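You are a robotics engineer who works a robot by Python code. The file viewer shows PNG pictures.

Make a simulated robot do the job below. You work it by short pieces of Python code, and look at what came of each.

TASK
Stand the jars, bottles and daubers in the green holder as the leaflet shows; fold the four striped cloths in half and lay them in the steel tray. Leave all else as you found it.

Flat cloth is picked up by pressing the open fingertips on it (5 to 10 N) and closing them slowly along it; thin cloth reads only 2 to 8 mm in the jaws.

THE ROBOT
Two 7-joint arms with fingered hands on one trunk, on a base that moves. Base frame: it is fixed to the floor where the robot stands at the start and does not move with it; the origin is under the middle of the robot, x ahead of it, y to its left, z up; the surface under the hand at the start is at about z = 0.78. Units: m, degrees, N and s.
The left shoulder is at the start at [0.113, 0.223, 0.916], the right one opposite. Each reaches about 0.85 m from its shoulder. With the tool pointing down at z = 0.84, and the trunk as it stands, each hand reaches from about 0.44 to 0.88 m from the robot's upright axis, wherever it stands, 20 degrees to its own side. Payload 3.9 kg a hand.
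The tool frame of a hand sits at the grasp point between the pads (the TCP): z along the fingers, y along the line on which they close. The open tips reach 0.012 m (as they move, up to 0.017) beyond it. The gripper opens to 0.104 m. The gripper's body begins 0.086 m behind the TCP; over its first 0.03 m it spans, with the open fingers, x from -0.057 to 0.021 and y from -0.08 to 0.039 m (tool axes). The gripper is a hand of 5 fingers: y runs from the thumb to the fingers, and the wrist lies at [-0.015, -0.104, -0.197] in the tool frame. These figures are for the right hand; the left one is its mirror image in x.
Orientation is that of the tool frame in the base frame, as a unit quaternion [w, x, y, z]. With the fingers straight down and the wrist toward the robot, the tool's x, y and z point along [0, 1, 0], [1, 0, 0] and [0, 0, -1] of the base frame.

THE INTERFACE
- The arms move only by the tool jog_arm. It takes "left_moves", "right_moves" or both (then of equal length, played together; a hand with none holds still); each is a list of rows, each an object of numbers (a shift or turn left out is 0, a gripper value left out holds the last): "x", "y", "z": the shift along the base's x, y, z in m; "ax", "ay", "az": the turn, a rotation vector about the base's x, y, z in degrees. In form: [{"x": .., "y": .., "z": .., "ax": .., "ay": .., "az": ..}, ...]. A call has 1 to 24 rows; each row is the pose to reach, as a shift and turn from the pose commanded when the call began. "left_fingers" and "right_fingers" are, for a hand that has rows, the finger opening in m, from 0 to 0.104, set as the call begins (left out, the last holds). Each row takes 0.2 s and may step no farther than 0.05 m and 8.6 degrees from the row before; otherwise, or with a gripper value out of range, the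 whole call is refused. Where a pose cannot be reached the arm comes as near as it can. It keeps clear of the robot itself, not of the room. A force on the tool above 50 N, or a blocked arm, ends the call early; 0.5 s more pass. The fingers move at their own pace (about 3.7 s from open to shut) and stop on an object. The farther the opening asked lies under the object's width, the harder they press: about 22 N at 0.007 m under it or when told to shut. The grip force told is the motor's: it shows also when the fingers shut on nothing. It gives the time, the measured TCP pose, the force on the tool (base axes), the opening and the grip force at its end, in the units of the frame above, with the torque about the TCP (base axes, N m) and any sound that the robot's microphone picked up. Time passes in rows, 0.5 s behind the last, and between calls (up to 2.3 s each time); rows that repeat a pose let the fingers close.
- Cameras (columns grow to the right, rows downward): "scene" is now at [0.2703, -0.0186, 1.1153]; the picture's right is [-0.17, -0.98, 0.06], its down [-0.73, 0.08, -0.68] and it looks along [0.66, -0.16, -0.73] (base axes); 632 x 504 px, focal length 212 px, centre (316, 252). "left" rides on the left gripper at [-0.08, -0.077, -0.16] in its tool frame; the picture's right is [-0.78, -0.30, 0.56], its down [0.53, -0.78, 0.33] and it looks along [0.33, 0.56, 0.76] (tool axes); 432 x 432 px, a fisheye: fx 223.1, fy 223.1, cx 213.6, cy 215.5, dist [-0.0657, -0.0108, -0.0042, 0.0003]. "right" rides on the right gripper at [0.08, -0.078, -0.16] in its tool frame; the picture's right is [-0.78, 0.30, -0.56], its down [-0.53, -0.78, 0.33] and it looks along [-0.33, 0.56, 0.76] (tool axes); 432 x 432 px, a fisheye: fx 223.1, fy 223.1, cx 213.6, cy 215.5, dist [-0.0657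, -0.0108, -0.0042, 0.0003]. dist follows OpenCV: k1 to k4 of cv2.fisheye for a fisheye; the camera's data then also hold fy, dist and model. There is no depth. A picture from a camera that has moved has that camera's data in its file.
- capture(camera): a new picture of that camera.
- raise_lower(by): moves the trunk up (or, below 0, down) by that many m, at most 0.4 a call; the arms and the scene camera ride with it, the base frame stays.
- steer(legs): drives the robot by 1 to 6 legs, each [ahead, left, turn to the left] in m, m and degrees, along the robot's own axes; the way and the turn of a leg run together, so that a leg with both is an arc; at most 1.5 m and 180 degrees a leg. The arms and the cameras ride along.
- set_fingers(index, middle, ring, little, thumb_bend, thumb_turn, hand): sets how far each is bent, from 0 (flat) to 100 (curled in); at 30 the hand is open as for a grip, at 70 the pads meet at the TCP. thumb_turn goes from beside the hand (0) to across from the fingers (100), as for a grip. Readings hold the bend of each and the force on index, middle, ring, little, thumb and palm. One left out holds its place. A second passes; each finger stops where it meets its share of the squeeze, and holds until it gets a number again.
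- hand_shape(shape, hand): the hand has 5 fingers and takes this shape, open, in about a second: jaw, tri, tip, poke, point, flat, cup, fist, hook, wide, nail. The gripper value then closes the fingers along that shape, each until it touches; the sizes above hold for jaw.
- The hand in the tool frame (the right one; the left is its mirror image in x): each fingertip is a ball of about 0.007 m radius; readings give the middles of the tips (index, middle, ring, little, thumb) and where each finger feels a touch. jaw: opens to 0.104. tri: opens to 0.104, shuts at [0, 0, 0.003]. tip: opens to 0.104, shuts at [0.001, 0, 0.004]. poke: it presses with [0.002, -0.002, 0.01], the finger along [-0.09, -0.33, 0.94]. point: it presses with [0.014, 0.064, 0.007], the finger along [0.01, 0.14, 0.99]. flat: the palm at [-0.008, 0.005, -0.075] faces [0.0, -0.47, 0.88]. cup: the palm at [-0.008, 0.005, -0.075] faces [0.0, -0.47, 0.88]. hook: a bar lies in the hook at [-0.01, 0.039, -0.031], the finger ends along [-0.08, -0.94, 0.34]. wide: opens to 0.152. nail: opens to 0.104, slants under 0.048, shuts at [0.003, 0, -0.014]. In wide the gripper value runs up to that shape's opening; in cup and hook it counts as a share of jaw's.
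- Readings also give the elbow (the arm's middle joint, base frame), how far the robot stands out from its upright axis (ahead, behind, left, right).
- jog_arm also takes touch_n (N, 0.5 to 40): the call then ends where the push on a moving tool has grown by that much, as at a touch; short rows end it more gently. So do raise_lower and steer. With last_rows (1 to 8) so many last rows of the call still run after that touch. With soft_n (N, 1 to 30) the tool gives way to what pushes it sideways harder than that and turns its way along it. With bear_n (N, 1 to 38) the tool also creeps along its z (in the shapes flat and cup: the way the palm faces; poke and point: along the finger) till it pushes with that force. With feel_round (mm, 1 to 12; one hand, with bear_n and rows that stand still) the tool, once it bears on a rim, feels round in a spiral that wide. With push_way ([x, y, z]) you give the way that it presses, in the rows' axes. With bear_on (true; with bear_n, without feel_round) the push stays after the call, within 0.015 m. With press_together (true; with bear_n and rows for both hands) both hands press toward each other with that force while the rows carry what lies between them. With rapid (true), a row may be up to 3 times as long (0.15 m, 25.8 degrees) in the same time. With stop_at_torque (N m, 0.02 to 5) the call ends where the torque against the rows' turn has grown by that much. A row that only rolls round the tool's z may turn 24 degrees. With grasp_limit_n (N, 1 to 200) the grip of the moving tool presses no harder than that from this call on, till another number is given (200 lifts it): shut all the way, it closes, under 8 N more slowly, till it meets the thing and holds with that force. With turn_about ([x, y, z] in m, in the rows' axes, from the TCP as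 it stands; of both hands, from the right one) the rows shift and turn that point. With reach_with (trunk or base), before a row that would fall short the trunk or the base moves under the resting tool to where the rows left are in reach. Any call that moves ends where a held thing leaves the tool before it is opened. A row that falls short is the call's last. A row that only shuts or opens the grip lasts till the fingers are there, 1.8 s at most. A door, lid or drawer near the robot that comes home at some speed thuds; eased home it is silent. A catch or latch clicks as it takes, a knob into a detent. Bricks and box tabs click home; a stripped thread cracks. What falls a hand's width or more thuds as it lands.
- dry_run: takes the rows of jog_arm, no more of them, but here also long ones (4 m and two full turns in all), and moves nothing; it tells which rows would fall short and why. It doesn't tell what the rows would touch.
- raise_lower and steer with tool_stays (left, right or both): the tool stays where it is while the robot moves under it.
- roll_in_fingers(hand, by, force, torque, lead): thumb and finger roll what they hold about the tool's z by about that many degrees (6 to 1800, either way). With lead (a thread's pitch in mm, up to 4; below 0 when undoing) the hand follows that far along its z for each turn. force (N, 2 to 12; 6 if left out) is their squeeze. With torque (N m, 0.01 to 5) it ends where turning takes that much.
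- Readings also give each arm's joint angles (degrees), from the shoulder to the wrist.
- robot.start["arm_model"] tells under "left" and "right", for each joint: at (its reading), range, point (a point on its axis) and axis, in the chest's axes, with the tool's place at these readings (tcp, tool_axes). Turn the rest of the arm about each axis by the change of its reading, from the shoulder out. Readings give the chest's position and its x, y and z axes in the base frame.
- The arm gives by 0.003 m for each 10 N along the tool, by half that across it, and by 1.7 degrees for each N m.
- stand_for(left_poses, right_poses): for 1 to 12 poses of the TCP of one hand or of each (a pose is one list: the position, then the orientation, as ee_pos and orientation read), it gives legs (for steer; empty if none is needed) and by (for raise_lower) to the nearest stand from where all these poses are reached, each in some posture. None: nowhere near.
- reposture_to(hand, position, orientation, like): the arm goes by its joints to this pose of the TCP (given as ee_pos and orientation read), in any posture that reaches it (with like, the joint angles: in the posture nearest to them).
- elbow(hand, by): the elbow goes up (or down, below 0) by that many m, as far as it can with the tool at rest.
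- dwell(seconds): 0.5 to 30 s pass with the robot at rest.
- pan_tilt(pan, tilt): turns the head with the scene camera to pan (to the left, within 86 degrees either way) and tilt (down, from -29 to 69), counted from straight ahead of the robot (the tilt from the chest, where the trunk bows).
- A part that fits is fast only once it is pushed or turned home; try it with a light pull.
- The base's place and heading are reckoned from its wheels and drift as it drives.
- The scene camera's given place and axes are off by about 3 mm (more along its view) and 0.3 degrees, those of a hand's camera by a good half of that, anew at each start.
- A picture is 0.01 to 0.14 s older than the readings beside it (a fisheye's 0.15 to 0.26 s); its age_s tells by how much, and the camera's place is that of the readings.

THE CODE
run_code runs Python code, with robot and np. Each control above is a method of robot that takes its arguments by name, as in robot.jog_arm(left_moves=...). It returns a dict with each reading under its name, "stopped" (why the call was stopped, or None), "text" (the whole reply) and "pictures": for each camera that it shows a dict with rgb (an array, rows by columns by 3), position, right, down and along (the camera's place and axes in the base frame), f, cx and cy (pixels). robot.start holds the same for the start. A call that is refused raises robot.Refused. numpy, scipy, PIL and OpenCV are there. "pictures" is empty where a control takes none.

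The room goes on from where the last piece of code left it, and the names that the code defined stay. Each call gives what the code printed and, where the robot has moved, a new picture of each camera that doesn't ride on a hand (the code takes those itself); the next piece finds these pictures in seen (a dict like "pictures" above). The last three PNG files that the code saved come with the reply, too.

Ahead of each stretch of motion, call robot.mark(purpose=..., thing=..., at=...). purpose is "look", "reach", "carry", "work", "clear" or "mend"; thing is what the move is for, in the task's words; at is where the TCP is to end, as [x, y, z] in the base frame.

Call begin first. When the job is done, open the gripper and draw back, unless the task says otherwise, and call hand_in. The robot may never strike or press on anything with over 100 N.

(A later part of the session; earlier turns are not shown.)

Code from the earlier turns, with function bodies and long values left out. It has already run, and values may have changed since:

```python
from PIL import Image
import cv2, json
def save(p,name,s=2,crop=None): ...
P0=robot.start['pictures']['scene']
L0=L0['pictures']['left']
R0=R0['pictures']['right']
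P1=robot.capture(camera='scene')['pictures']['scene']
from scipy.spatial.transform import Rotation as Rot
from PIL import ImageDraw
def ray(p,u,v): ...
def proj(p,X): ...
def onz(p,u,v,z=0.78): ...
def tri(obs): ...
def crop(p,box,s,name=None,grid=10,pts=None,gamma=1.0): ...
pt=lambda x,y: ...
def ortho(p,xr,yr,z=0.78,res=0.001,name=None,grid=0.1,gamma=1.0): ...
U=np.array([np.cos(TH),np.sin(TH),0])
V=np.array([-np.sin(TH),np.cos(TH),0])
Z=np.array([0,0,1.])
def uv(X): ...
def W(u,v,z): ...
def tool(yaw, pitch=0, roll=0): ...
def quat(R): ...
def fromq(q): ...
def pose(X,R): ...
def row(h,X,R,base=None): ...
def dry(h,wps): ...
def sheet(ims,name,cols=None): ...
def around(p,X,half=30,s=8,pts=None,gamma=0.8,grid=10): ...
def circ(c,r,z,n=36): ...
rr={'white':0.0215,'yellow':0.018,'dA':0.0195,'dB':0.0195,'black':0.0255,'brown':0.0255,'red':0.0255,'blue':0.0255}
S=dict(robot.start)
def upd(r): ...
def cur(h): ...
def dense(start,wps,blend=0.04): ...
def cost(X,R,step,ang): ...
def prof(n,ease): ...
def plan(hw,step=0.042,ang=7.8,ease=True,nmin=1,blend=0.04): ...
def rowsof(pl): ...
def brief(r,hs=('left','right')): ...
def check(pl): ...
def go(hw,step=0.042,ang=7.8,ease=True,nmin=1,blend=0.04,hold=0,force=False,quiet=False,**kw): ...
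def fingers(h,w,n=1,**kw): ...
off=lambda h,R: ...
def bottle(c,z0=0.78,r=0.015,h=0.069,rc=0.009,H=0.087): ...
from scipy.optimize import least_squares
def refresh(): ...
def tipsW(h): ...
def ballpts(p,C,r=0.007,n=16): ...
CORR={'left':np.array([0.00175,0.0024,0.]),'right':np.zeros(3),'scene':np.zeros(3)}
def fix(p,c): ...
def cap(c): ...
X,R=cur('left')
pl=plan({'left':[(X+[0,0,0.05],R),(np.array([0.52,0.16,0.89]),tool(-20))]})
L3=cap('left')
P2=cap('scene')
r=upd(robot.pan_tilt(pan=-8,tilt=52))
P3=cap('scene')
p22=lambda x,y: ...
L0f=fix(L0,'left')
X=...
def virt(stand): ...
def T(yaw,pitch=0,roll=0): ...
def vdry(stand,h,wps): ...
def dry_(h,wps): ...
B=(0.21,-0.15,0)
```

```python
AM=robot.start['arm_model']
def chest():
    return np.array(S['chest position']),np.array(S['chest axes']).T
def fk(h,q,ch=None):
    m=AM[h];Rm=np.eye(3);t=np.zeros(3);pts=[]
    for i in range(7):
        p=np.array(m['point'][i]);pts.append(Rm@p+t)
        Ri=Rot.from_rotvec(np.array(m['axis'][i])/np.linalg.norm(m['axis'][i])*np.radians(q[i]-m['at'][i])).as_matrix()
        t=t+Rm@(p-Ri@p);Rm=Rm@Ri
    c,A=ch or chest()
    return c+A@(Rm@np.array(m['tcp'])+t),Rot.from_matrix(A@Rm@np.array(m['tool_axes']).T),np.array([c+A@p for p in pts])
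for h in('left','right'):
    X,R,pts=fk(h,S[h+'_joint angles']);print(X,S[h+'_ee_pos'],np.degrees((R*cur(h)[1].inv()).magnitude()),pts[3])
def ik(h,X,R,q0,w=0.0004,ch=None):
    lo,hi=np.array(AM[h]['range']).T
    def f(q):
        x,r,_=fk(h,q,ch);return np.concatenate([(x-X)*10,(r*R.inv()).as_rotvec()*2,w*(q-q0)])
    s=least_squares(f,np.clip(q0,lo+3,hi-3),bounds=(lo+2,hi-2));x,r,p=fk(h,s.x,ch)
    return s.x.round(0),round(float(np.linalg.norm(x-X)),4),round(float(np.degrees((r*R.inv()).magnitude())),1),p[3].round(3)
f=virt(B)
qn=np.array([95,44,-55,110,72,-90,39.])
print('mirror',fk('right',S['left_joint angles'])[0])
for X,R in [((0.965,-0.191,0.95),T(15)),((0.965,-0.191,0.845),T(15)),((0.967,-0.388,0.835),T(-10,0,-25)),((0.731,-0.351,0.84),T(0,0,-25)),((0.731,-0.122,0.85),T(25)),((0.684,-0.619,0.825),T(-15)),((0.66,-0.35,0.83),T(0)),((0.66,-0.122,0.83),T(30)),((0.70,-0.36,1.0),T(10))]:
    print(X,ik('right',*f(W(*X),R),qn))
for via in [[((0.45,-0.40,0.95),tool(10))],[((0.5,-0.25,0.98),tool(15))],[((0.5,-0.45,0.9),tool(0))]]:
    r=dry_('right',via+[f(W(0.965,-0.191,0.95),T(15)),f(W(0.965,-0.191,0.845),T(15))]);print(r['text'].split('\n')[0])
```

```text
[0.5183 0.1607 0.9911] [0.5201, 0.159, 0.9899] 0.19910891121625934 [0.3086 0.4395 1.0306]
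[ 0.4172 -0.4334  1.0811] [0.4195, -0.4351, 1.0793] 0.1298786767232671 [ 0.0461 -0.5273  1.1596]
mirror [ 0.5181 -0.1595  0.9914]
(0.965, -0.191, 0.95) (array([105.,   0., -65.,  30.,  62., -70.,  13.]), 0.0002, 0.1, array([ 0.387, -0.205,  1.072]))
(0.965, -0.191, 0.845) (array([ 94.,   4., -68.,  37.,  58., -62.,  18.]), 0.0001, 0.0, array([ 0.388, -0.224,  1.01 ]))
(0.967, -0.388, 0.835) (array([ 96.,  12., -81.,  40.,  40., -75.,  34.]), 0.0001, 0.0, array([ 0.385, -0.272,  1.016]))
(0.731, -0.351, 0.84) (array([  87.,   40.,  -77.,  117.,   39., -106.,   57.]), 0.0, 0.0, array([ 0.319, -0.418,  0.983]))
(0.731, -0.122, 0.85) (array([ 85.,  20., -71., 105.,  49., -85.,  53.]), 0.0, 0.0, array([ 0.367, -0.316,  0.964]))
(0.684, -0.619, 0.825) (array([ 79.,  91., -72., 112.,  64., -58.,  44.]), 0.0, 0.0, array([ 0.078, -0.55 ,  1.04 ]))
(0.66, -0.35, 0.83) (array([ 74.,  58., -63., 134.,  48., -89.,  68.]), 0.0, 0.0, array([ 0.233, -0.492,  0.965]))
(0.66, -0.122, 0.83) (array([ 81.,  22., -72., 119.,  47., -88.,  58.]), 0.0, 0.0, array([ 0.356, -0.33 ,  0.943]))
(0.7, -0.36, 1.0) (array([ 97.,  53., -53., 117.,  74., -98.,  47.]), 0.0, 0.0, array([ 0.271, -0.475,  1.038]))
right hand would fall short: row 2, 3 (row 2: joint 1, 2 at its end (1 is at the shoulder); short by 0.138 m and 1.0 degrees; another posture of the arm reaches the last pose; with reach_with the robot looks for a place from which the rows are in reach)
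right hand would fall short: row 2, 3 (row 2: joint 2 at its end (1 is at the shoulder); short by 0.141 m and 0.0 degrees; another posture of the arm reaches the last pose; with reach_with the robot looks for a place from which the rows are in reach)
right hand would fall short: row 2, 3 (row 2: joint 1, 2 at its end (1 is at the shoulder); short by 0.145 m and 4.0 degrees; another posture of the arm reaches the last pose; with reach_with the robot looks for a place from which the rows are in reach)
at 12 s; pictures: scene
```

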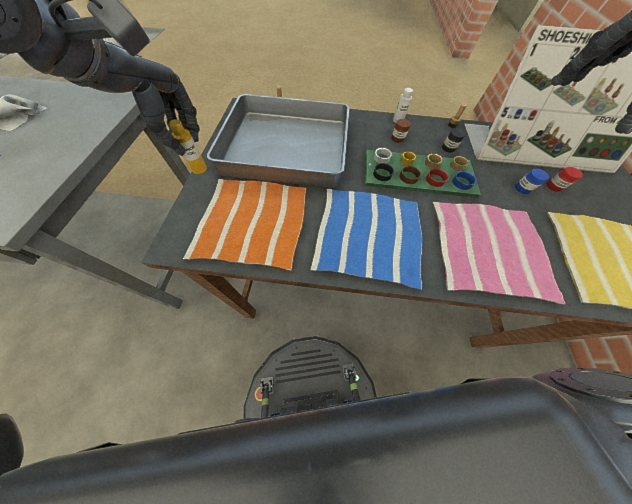

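```python
Xr=np.array([0.52,-0.31,0.99]);Rr=tool(10)
q=ik('right',Xr,Rr,qn);print(q)
robot.mark(purpose="reach",thing="white bottle",at=Xr.tolist())
r=upd(robot.reposture_to(hand='right',position=Xr.tolist(),orientation=quat(Rr),like=[float(a) for a in q[0]]));brief(r,['right'])
def leg(p,hd):
    x0,y0,h0=S['robot x, y, heading'];th=np.radians(hd-h0)
    d=Rot.from_euler('z',-np.radians(h0)-th/2).apply([p[0]-x0,p[1]-y0,0])/np.sinc(th/2/np.pi)
    return [float(d[0]),float(d[1]),float(hd-h0)]
print(vdry(B,'right',[((0.965,-0.191,0.95),T(15)),((0.965,-0.191,0.845),T(15)),((0.965,-0.191,0.92),T(15))]))
if not r['stopped']:
    lg=leg(W(0.21,-0.15,0),-14.3);print(lg)
    robot.mark(purpose="carry",thing="yellow bottle",at=W(0.73,0.01,0.99).tolist())
    r=upd(robot.steer(legs=[lg]));brief(r);print(r['robot x, y, heading'],uv(r['robot x, y, heading'][:2]))
    P4=cap('scene');L4=cap('left');R4=cap('right');save(P4,'a.png',2.2);save(L4,'b.png',2.5);save(R4,'c.png',2.5)
```

```text
(array([ 92.,  64., -51., 107.,  77., -89.,  29.]), 0.0, 0.0, array([ 0.221, -0.509,  1.029]))
t 16.0 stopped: None
  right pos [0.5205, -0.31, 0.9897] F [0.2, 0.0, -0.1] open 0.1037 grip 0.1 ff [0.1, 0.0, 0.0, 0.1, 0.0, 0.0] elbow [0.22, -0.511, 1.032] q [93.2, 64.0, -52.1, 108.0, 76.9, -89.0, 29.5]
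   left_touch : [[-0.0038, 0.0141, 0.0041], [0.0075, 0.013, 0.0028], None, None, [0.0, -0.0134, 0.0029]]
every row is in reach
[0.1929998176308573, -0.17365957068170032, -14.3]
t 18.6 stopped: None
  left pos [0.7059, -0.1725, 0.9901] F [0.1, 0.2, -0.3] open 0.021 grip 8.3 ff [4.6, 3.2, 0.0, 0.0, 7.1, 0.0] elbow [0.574, 0.151, 1.031] q [95.8, 44.0, -54.8, 110.3, 72.1, -94.1, 39.0]
  right pos [0.5852, -0.6263, 0.9903] F [-0.3, 0.3, 0.3] open 0.1037 grip 0.0 ff [0.0, 0.1, 0.0, 0.0, 0.0, 0.1] elbow [0.244, -0.743, 1.032] q [93.2, 64.0, -52.1, 108.0, 76.9, -89.0, 29.5]
   left_touch : [[-0.0053, 0.0132, 0.0041], [0.0079, 0.0115, 0.0028], None, None, [-0.0012, -0.0139, 0.003]]
[0.1606, -0.192, -14.8] [ 0.203  -0.1464  0.    ]
at 19 s; pictures: scene, a.png, b.png, c.png
```

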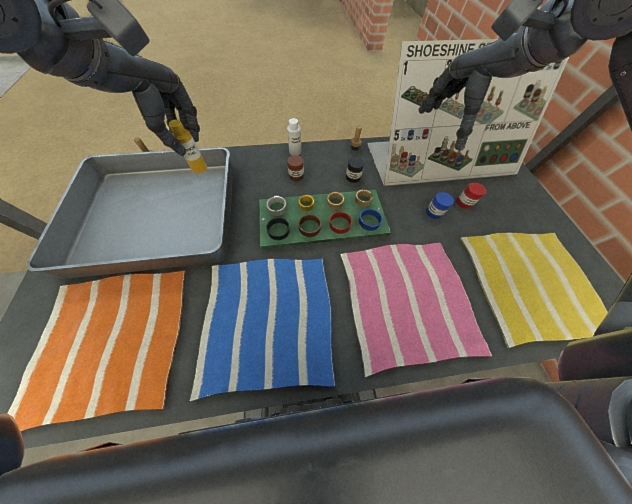

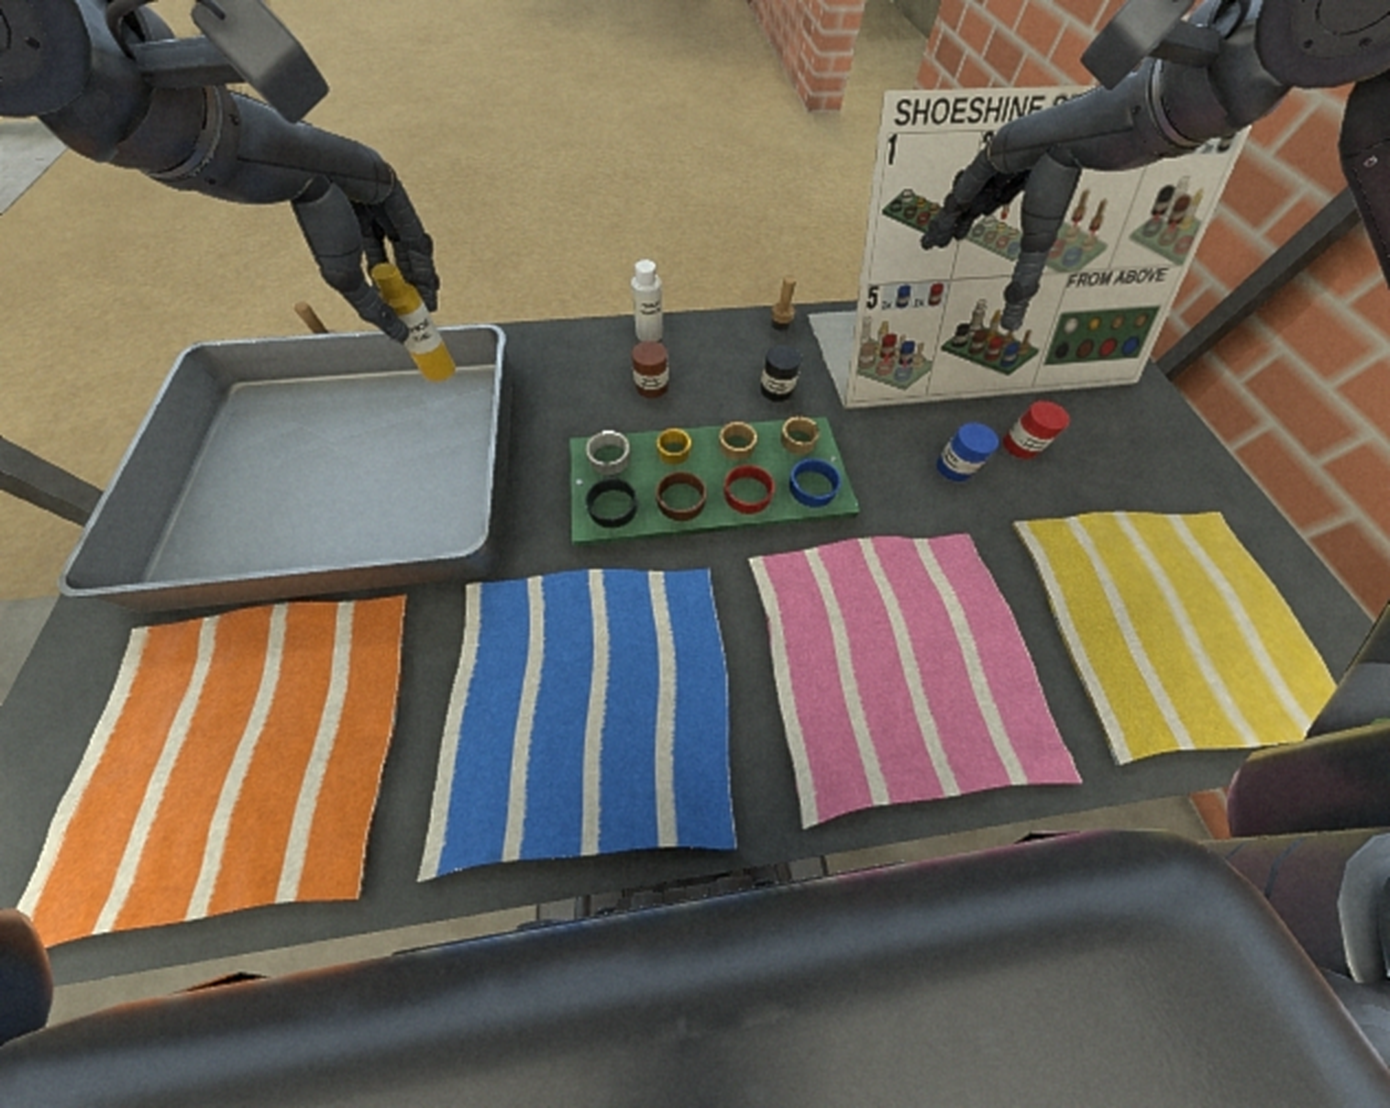

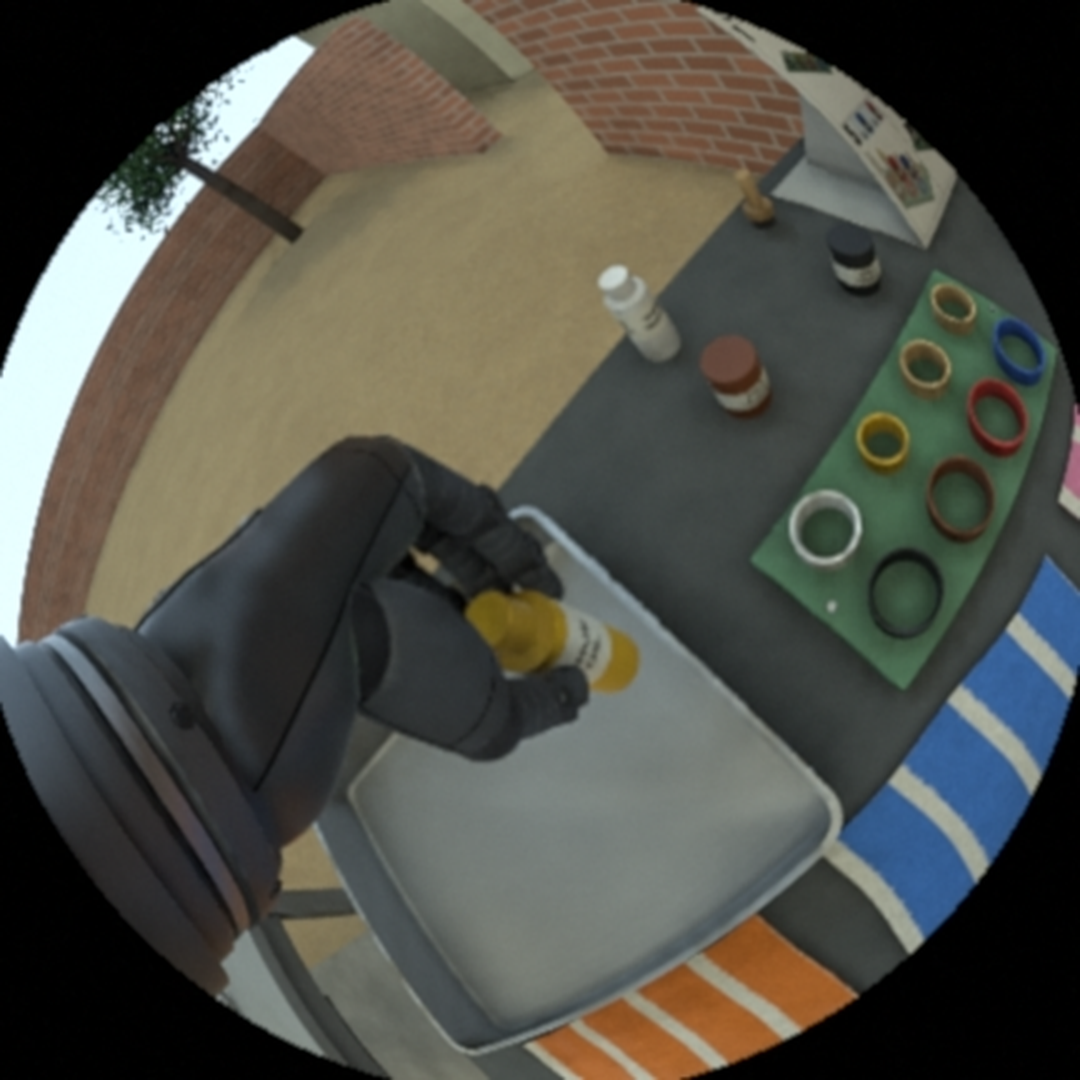

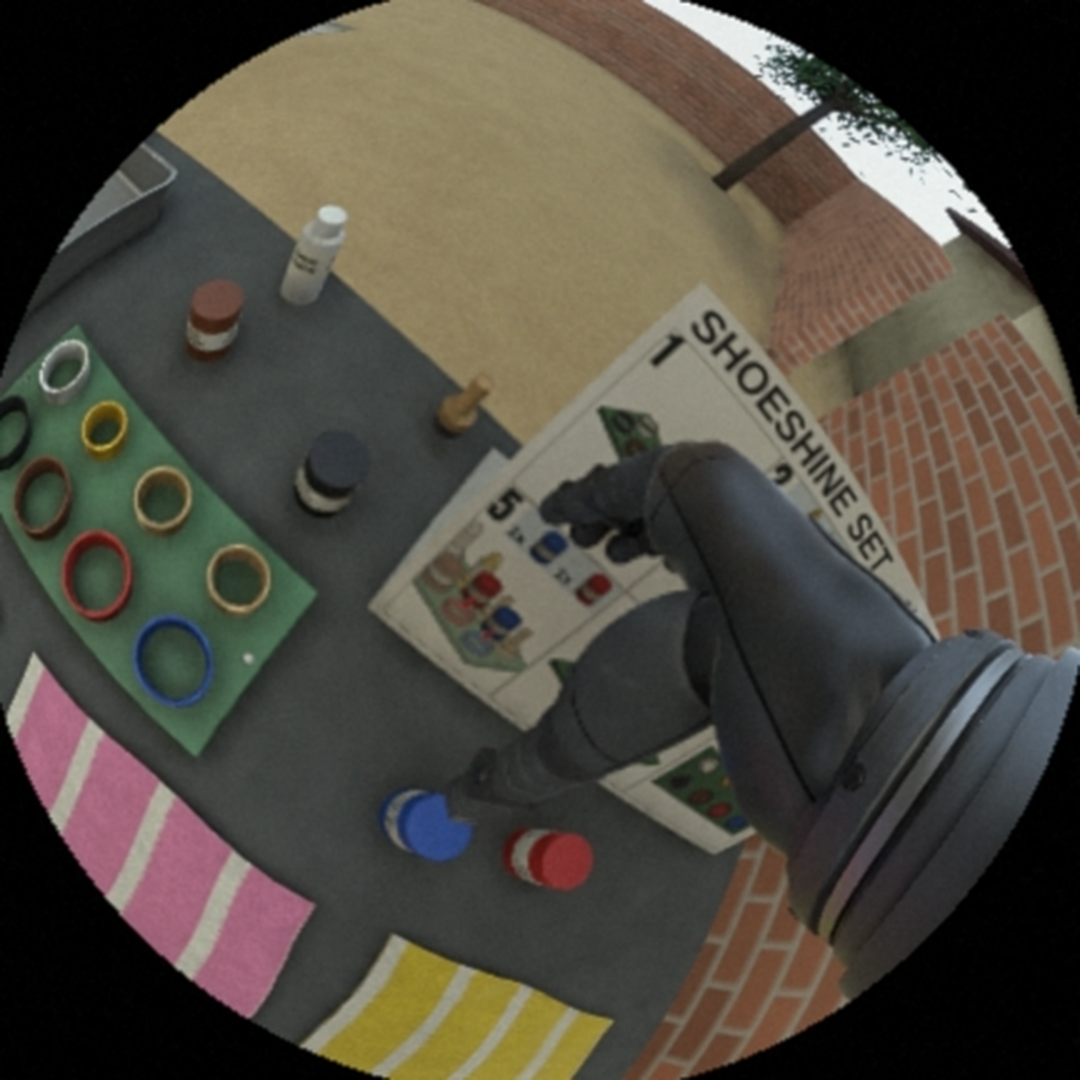

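```python
from scipy.ndimage import map_coordinates
from scipy.optimize import minimize
def samp(p,X):
    q=proj(p,X);a=p['rgb'].astype(float)
    return np.stack([map_coordinates(a[...,c],[q[:,1],q[:,0]],order=3,mode='nearest',prefilter=False) for c in range(3)],1)
def orthoT(p,ur,vr,z,res=0.0003,pts=None,gamma=0.8,grid=0.02):
    us=np.arange(ur[1],ur[0],-res);vs=np.arange(vr[1],vr[0],-res);A,Bv=np.meshgrid(us,vs,indexing='ij')
    Wd=A.reshape(-1,1)*U+Bv.reshape(-1,1)*V+z*Z;q=proj(p,Wd).astype(np.float32)
    a=cv2.remap(p['rgb'],q[:,0].reshape(A.shape),q[:,1].reshape(A.shape),cv2.INTER_CUBIC);a=(255*(a/255.)**gamma).astype(np.uint8)
    im=Image.fromarray(a);d=ImageDraw.Draw(im)
    if grid:
        for u in np.arange(np.ceil(ur[0]/grid)*grid,ur[1],grid): y=(ur[1]-u)/res;d.line([0,y,8,y],fill=(255,255,0));d.text((10,y-5),'%.2f'%u,fill=(255,255,0))
        for v in np.arange(np.ceil(vr[0]/grid)*grid,vr[1],grid): x=(vr[1]-v)/res;d.line([x,0,x,8],fill=(255,255,0));d.text((x-12,9),'%.2f'%v,fill=(255,255,0))
    if pts is not None:
        for X in pts:
            X=np.array(X);X=p['position']+(X-p['position'])*(z-p['position'][2])/(X[2]-p['position'][2]);t=uv(X)
            x=(vr[1]-t[1])/res;y=(ur[1]-t[0])/res;d.ellipse([x-1.3,y-1.3,x+1.3,y+1.3],fill=(255,0,255))
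    return im
RU={'white':(0.731,-0.122),'yellow':(0.731,-0.198),'dA':(0.731,-0.274),'dB':(0.731,-0.350),'black':(0.661,-0.122),'brown':(0.661,-0.198),'red':(0.661,-0.274),'blue':(0.661,-0.350)}
m=np.vstack([circ(W(*RU[n],0),rr[n],0.808,24) for n in RU])
sheet([orthoT(p,(0.62,0.77),(-0.40,-0.07),0.808,0.0003,m) for p in (P4,L4,R4)],'a.png',1)
crop(R4,(160,170,270,340),7,'b.png',gamma=0.6,pts=proj(R4,ballpts(R4,tipsW('right'))))
print('strut',uv(onz(L4,*pt(805,165),0.782)),uv(onz(L4,*pt(872,190),0.782)),'plate',uv(onz(L4,*pt(772,193),0.782)),uv(onz(L4,*pt(927,247),0.782)))
```

```text
strut [ 0.9616 -0.5127  0.782 ] [ 0.8659 -0.5005  0.782 ] plate [ 0.972  -0.4382  0.782 ] [ 0.7786 -0.4371  0.782 ]
at 19 s; pictures: a.png, b.png
```

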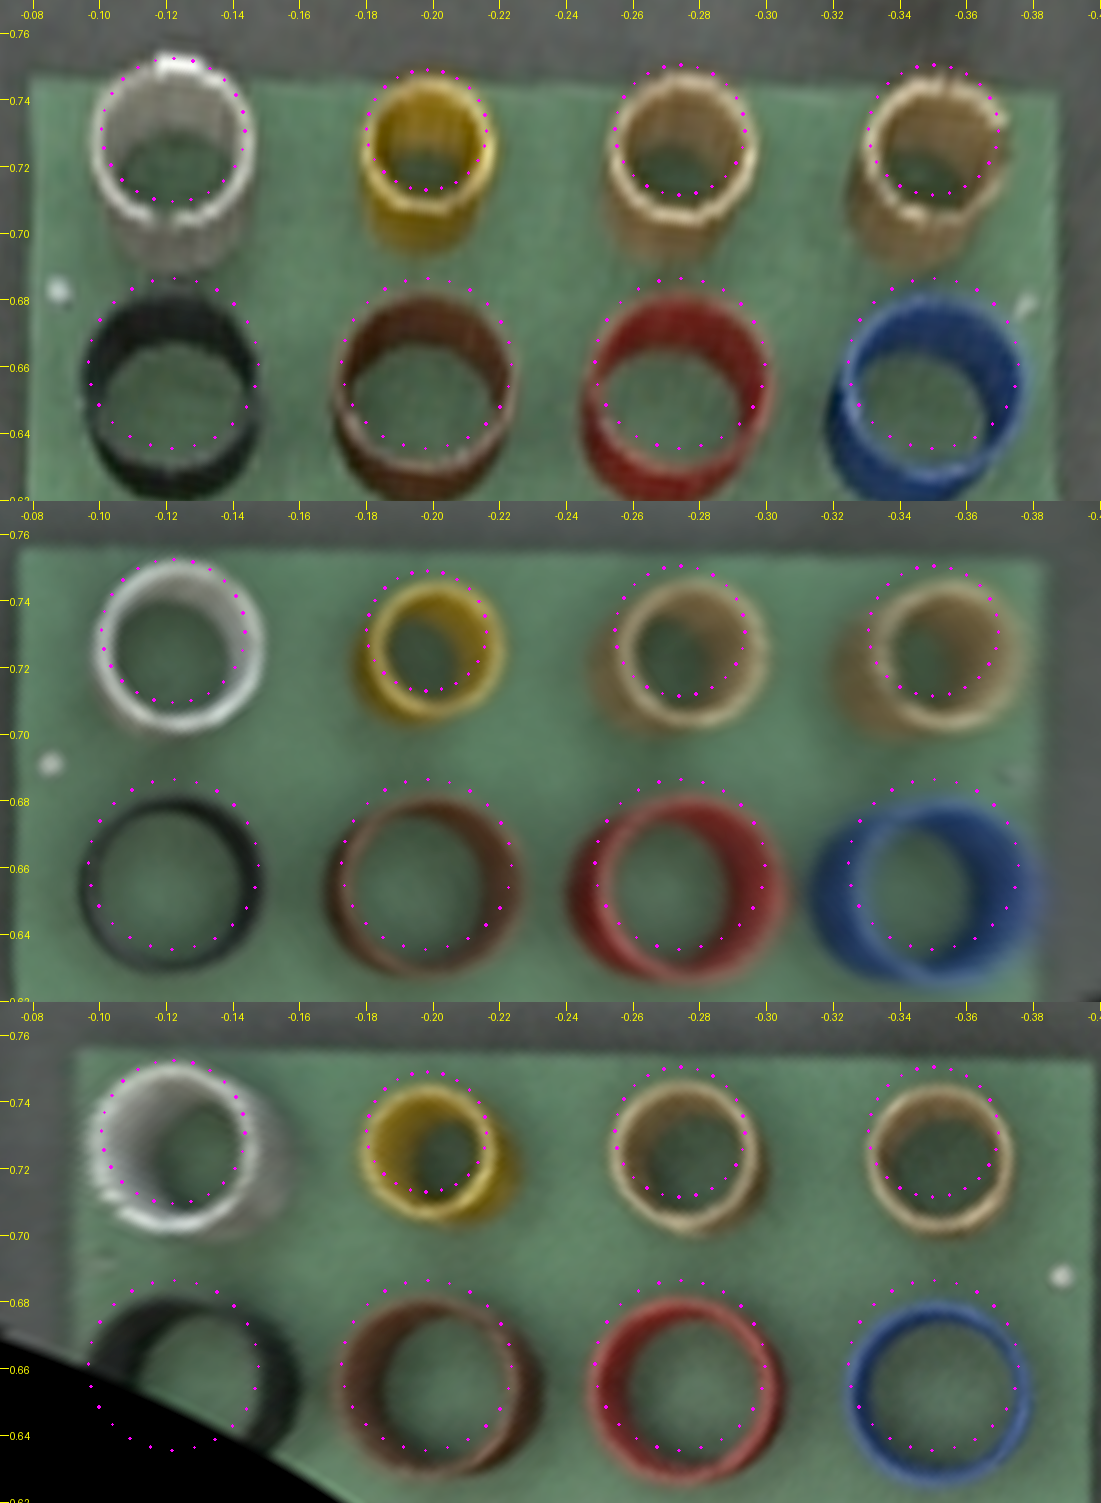

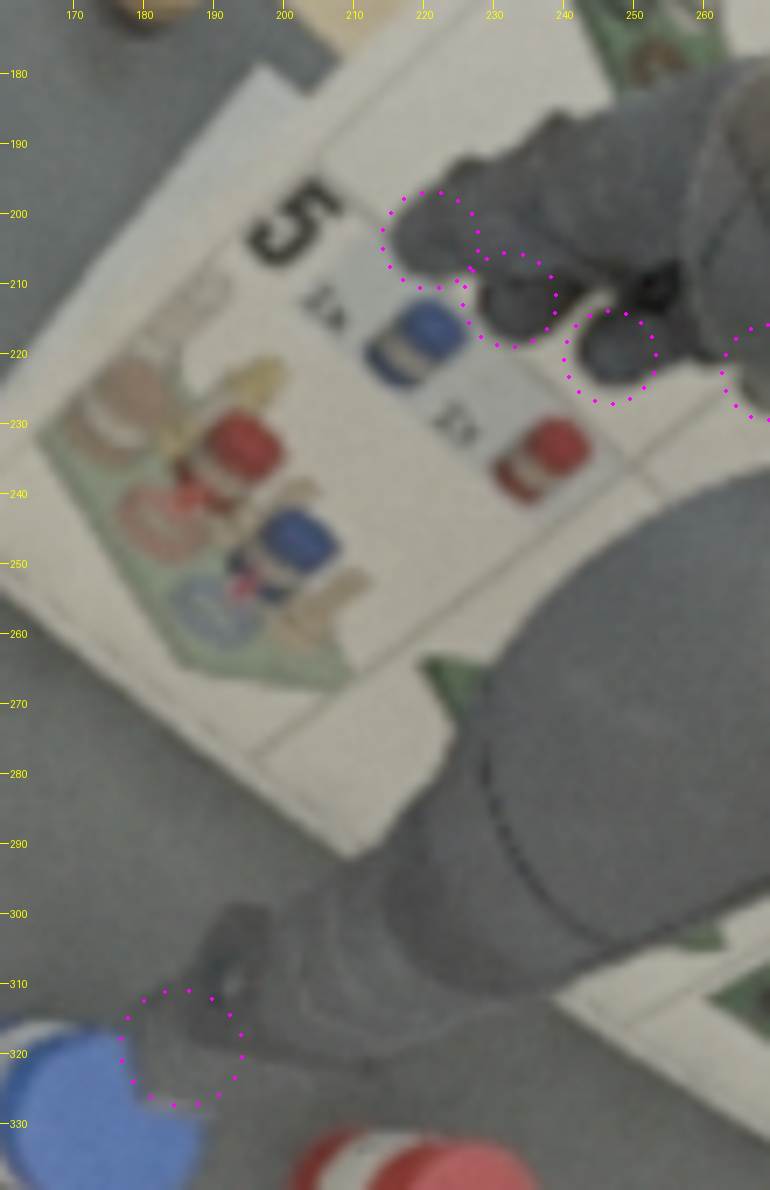

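```python
CORR['right']=np.array([-0.0005,0.0007,0.])
R4=fix(R4,'right')
RU={'white':(0.7262,-0.1222),'yellow':(0.7251,-0.1988),'dA':(0.7240,-0.2753),'dB':(0.7229,-0.3518),'black':(0.6553,-0.1218),'brown':(0.6542,-0.1984),'red':(0.6531,-0.2750),'blue':(0.6520,-0.3516)}
def cyl(bot,axis,prof_,n=28):
    axis=np.array(axis)/np.linalg.norm(axis);a=np.cross(axis,[1,0,0.]);a/=np.linalg.norm(a);b=np.cross(axis,a)
    t=np.linspace(0,2*np.pi,n,endpoint=False)[:,None]
    return np.vstack([bot+axis*h+r*(np.cos(t)*a+np.sin(t)*b) for h,r in prof_])
YB=[(0,0.0148),(0.069,0.0148),(0.087,0.009)]
X,R=cur('left')
bot=X+R.apply([0.0003,0.0,0.059])
m=cyl(bot,-R.apply([0,0,1.]),YB)
sheet([around(P4,X-[0,0,0.015],36,10,m),around(L4,X-[0,0,0.015],45,8,m)],'a.png')
```

```text
at 19 s; pictures: a.png
```

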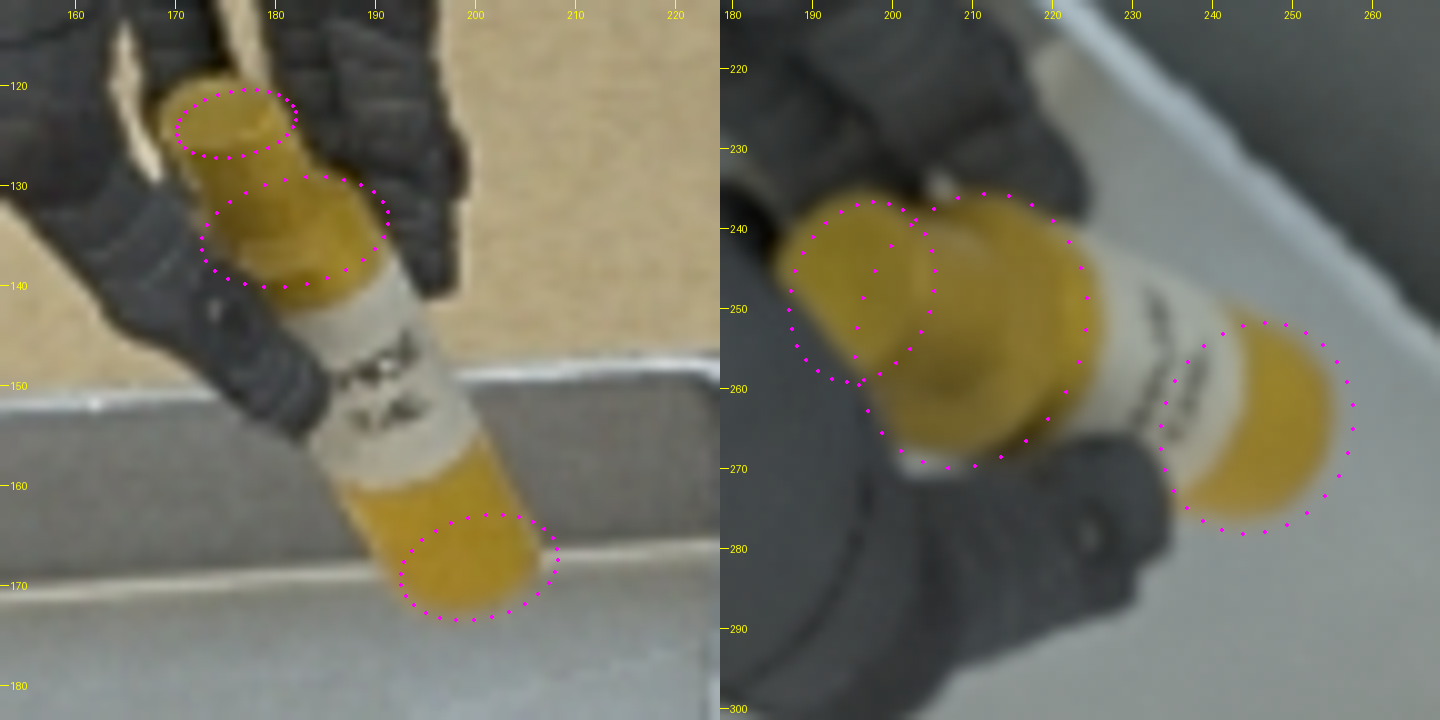

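```python
held=np.array([0.0014,0.0004,0.058]);Rp=T(-25)
def tcp_for(ring,zb,held,R): return W(*RU[ring],zb)-R.apply(held)
H=tcp_for('yellow',0.816,held,Rp)
robot.mark(purpose="carry",thing="yellow bottle",at=tcp_for('yellow',0.788,held,Rp).tolist())
r=go({'left':[(H+[0,0,0.06],Rp),(H,Rp)]},blend=0.045)
def look_ring(h,ring,held,prof_,axis_t=(0,0,-1),zr=0.808,name='a.png'):
    p=cap(h);s=cap('scene');X,R=cur(h);bot=X+R.apply(held);c=W(*RU[ring],0)
    m=np.vstack([cyl(bot,R.apply(axis_t),prof_),circ(c,rr[ring],zr,40)])
    print('bottom',uv(bot),'ring',RU[ring])
    sheet([around(p,W(*RU[ring],0.825),45,9,m,gamma=0.7),around(s,W(*RU[ring],0.83),27,15,m,gamma=0.7)],name);return p,s
rr={'white':0.023,'yellow':0.0188,'dA':0.0203,'dB':0.0203,'black':0.026,'brown':0.026,'red':0.026,'blue':0.026}
L5,P5=look_ring('left','yellow',held,YB)
```

```text
t 20.8 stopped: None
  left pos [0.6521, -0.3734, 0.8734] F [0.1, 0.0, -0.5] open 0.0215 grip 8.2 ff [4.7, 3.6, 0.0, 0.0, 7.4, 0.0] elbow [0.603, -0.005, 0.982] q [89.0, 16.0, -70.7, 102.9, 51.0, -87.3, 55.2]
   left_touch : [[-0.0047, 0.0131, 0.0044], [0.008, 0.0118, 0.0027], None, None, [-0.0007, -0.0132, 0.0032]]
   left joints allow a turn about the tool's z of : [140.0, -130.0]
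bottom [ 0.725  -0.1997  0.8154] ring (0.7251, -0.1988)
at 21 s; pictures: scene, a.png
```

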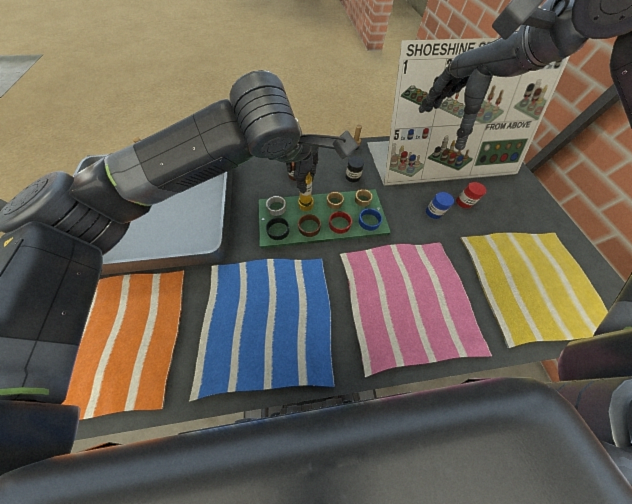

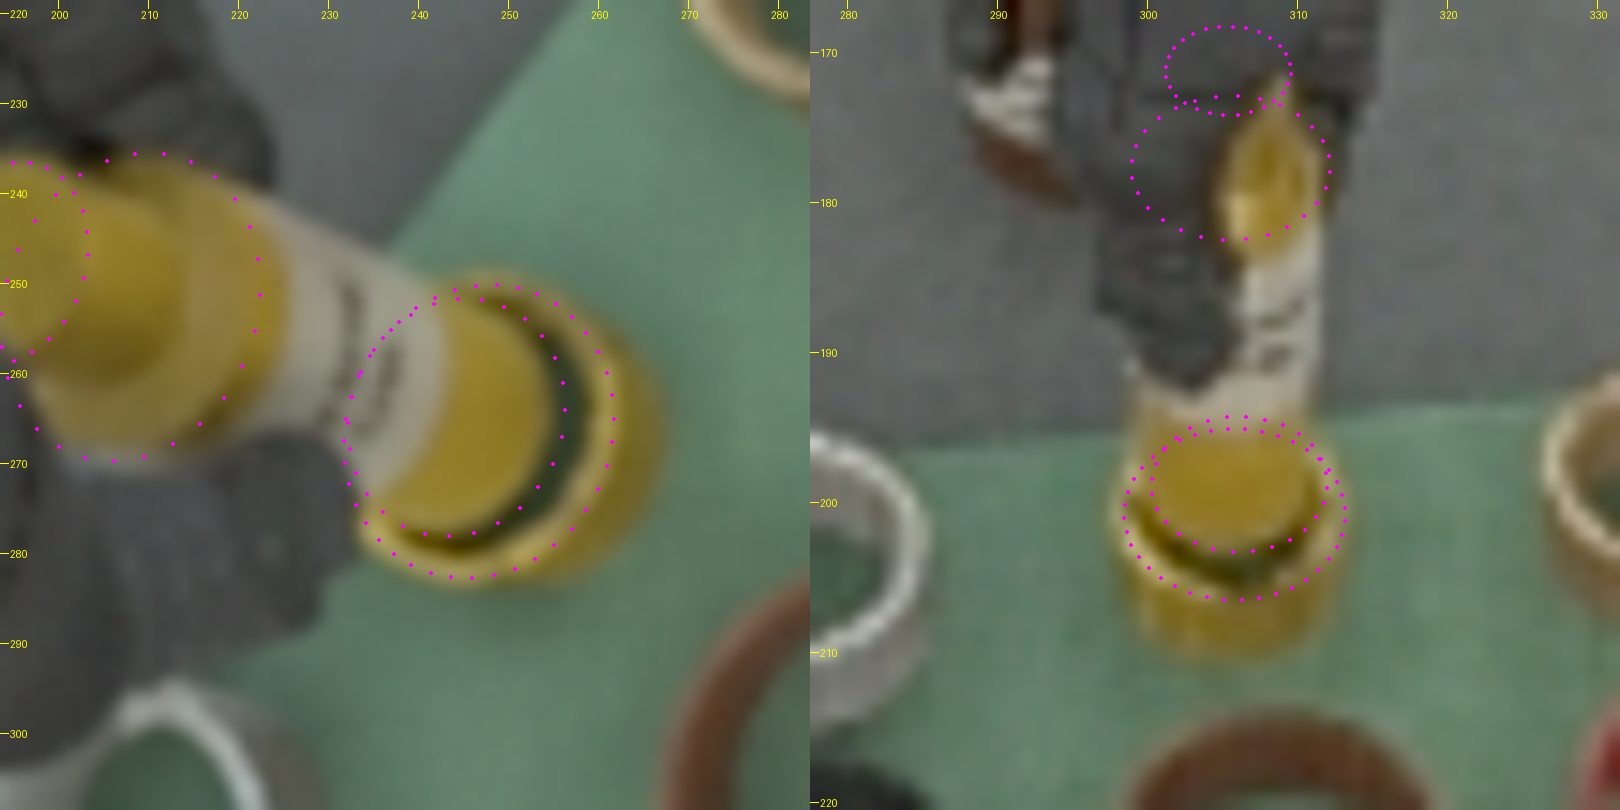

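```python
def down(h,dz,touch=2.5,step=0.01,dxy=(0,0),**kw):
    n=max(1,int(np.ceil(dz/step)))
    rows=[dict(x=float(dxy[0]),y=float(dxy[1]),z=-dz*(i+1)/n) for i in range(n)]
    r=upd(robot.jog_arm(**{h+'_moves':rows},touch_n=touch,**kw));brief(r,[h]);return r
r=down('left',0.032)
L6,P6=look_ring('left','yellow',held,YB)
```

```text
t 22.5 stopped: stopped in row 4 (left hand): the force on the tool changed by as much as was asked; the commanded pose now lies on the row's line, as far along as the tool got
  left pos [0.653, -0.3733, 0.8526] F [-0.2, 0.1, -0.1] open 0.0215 grip 9.2 ff [5.1, 3.4, 0.0, 0.0, 7.7, 0.0] elbow [0.601, -0.002, 0.969] q [86.8, 16.3, -71.8, 103.0, 48.8, -85.7, 55.3]
   left_touch : [[-0.0042, 0.0128, 0.0044], [0.0081, 0.0123, 0.0033], None, None, [-0.0006, -0.0136, 0.0027]]
   left joints allow a turn about the tool's z of : [140.0, -130.0]
   stopped in row 4 (left hand) : the force on the tool changed by as much as was asked; the commanded pose now lies on the row's line, as far along as the tool got
bottom [ 0.7258 -0.1994  0.7946] ring (0.7251, -0.1988)
at 23 s; pictures: scene, a.png
```

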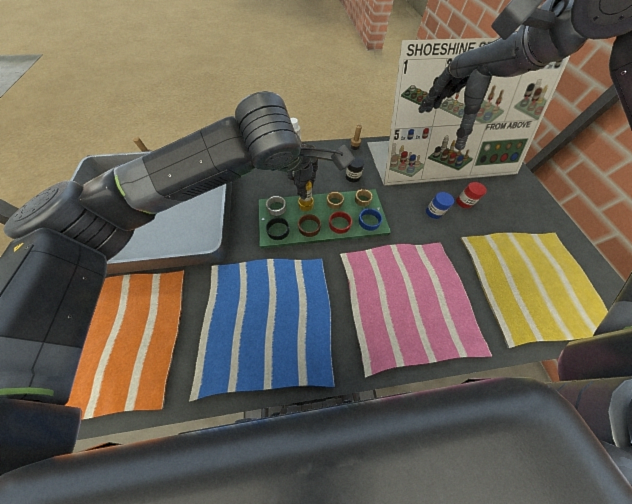

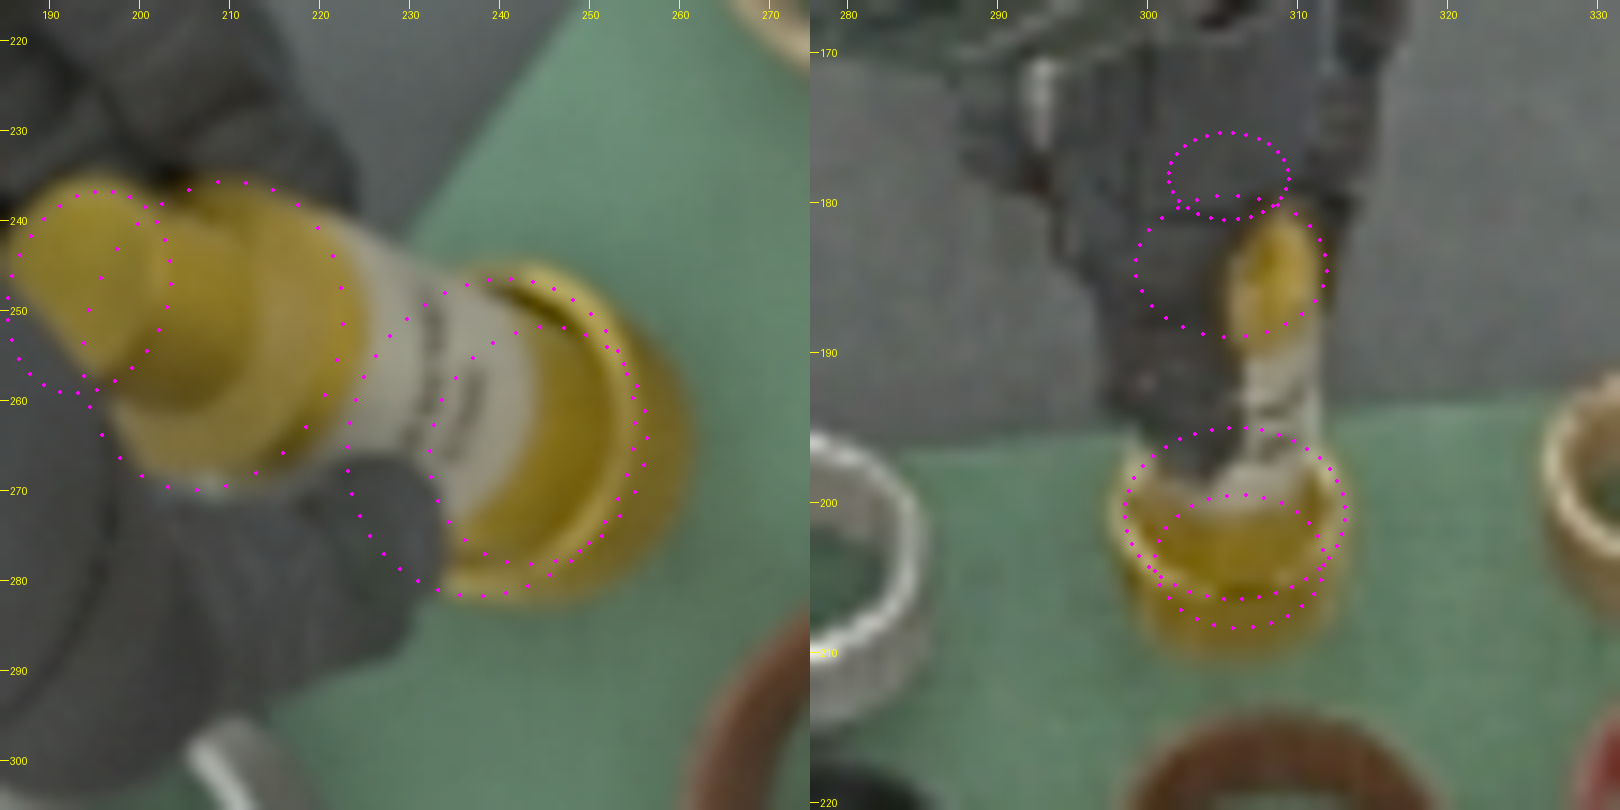

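```python
r=down('left',0.008,touch=3,step=0.002)
print(r['left_ft_torque'])
```

```text
t 23.6 stopped: stopped in row 3 (left hand): the force on the tool changed by as much as was asked; the commanded pose now lies on the row's line, as far along as the tool got
  left pos [0.6527, -0.3728, 0.8523] F [-0.2, -0.1, 1.2] open 0.0208 grip 10.5 ff [5.0, 3.1, 0.0, 0.0, 8.4, 0.0] elbow [0.601, -0.002, 0.9681] q [86.7, 16.4, -71.8, 103.1, 48.7, -85.7, 55.3]
   left_touch : [[-0.0054, 0.0126, 0.0037], [0.0098, 0.0126, 0.0029], None, None, [0.0003, -0.0141, 0.0031]]
   left joints allow a turn about the tool's z of : [140.0, -130.0]
   stopped in row 3 (left hand) : the force on the tool changed by as much as was asked; the commanded pose now lies on the row's line, as far along as the tool got
[0.01, 0.01, 0.01]
at 24 s; pictures: scene
```

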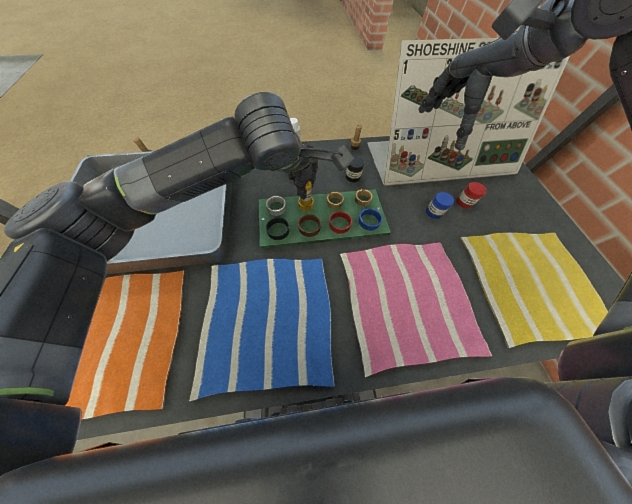

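```python
obs={'wtop':[(P4,*p22(645,266)),(L4,*pt(614,277)),(R4,*pt(333,216))],
 'd1top':[(P4,*p22(790,280)),(L4,*pt(742,173)),(R4,*pt(484,380))],
 'browntop':[(P4,*p22(651,352)),(L4,*pt(729,358)),(R4,*pt(218,299))],
 'blacktop':[(P4,*p22(785,356)),(L4,*pt(850,242)),(R4,*pt(338,459))],
 'bluetop':[(P4,*p22(978,436)),(R4,*pt(441,828))],
 'redtop':[(P4,*p22(1049,414)),(R4,*pt(567,861))]}
OB={}
for n,o in obs.items():
    X,e=tri(o);OB[n]=uv(X);print(n,uv(X),e)
print('d2',uv(onz(P4,*p22(301,307),0.842)))
WB=[(0,0.0185),(0.074,0.0185),(0.093,0.011)];DB=[(0,0.0155),(0.012,0.0165),(0.024,0.0165),(0.063,0.0075)];JR=[(0,0.0215),(0.053,0.0225)]
ims=[]
for n,pr in(('wtop',WB),('d1top',DB)):
    c=W(*OB[n][:2],0.779)
    for p in(P4,L4,R4): ims.append(around(p,c+[0,0,pr[-1][0]/2],25,10,cyl(c,Z,pr,20)))
sheet(ims,'a.png',3)
ims=[]
for n,ps in(('browntop',(L4,R4)),('blacktop',(L4,R4)),('bluetop',(R4,)),('redtop',(R4,))):
    c=W(*OB[n][:2],0.779)
    for p in ps: ims.append(around(p,c+[0,0,0.026],25,10,cyl(c,Z,JR,24)))
sheet(ims,'b.png',3)
```

```text
wtop [ 0.9568 -0.1937  0.8754] [array([0.8, 0. ]), array([-0.1,  0.8]), array([ 0. , -0.6])]
d1top [ 0.9544 -0.3861  0.8483] [array([ 0.4, -0.7]), array([0.2, 0.7]), array([-0.2, -0. ])]
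browntop [ 0.8499 -0.186   0.8335] [array([0.2, 0.2]), array([0. , 0.2]), array([ 0.1, -0.4])]
blacktop [ 0.8239 -0.35    0.8314] [array([-0. ,  0.7]), array([-0.1, -0.4]), array([ 0.2, -0.7])]
bluetop [ 0.6686 -0.538   0.8348] [array([1. , 0.2]), array([-0.7, -1.2])]
redtop [ 0.69   -0.6352  0.8354] [array([ 0.8, -0. ]), array([-0.6, -0.6])]
d2 [0.973  0.2424 0.842 ]
at 24 s; pictures: a.png, b.png
```

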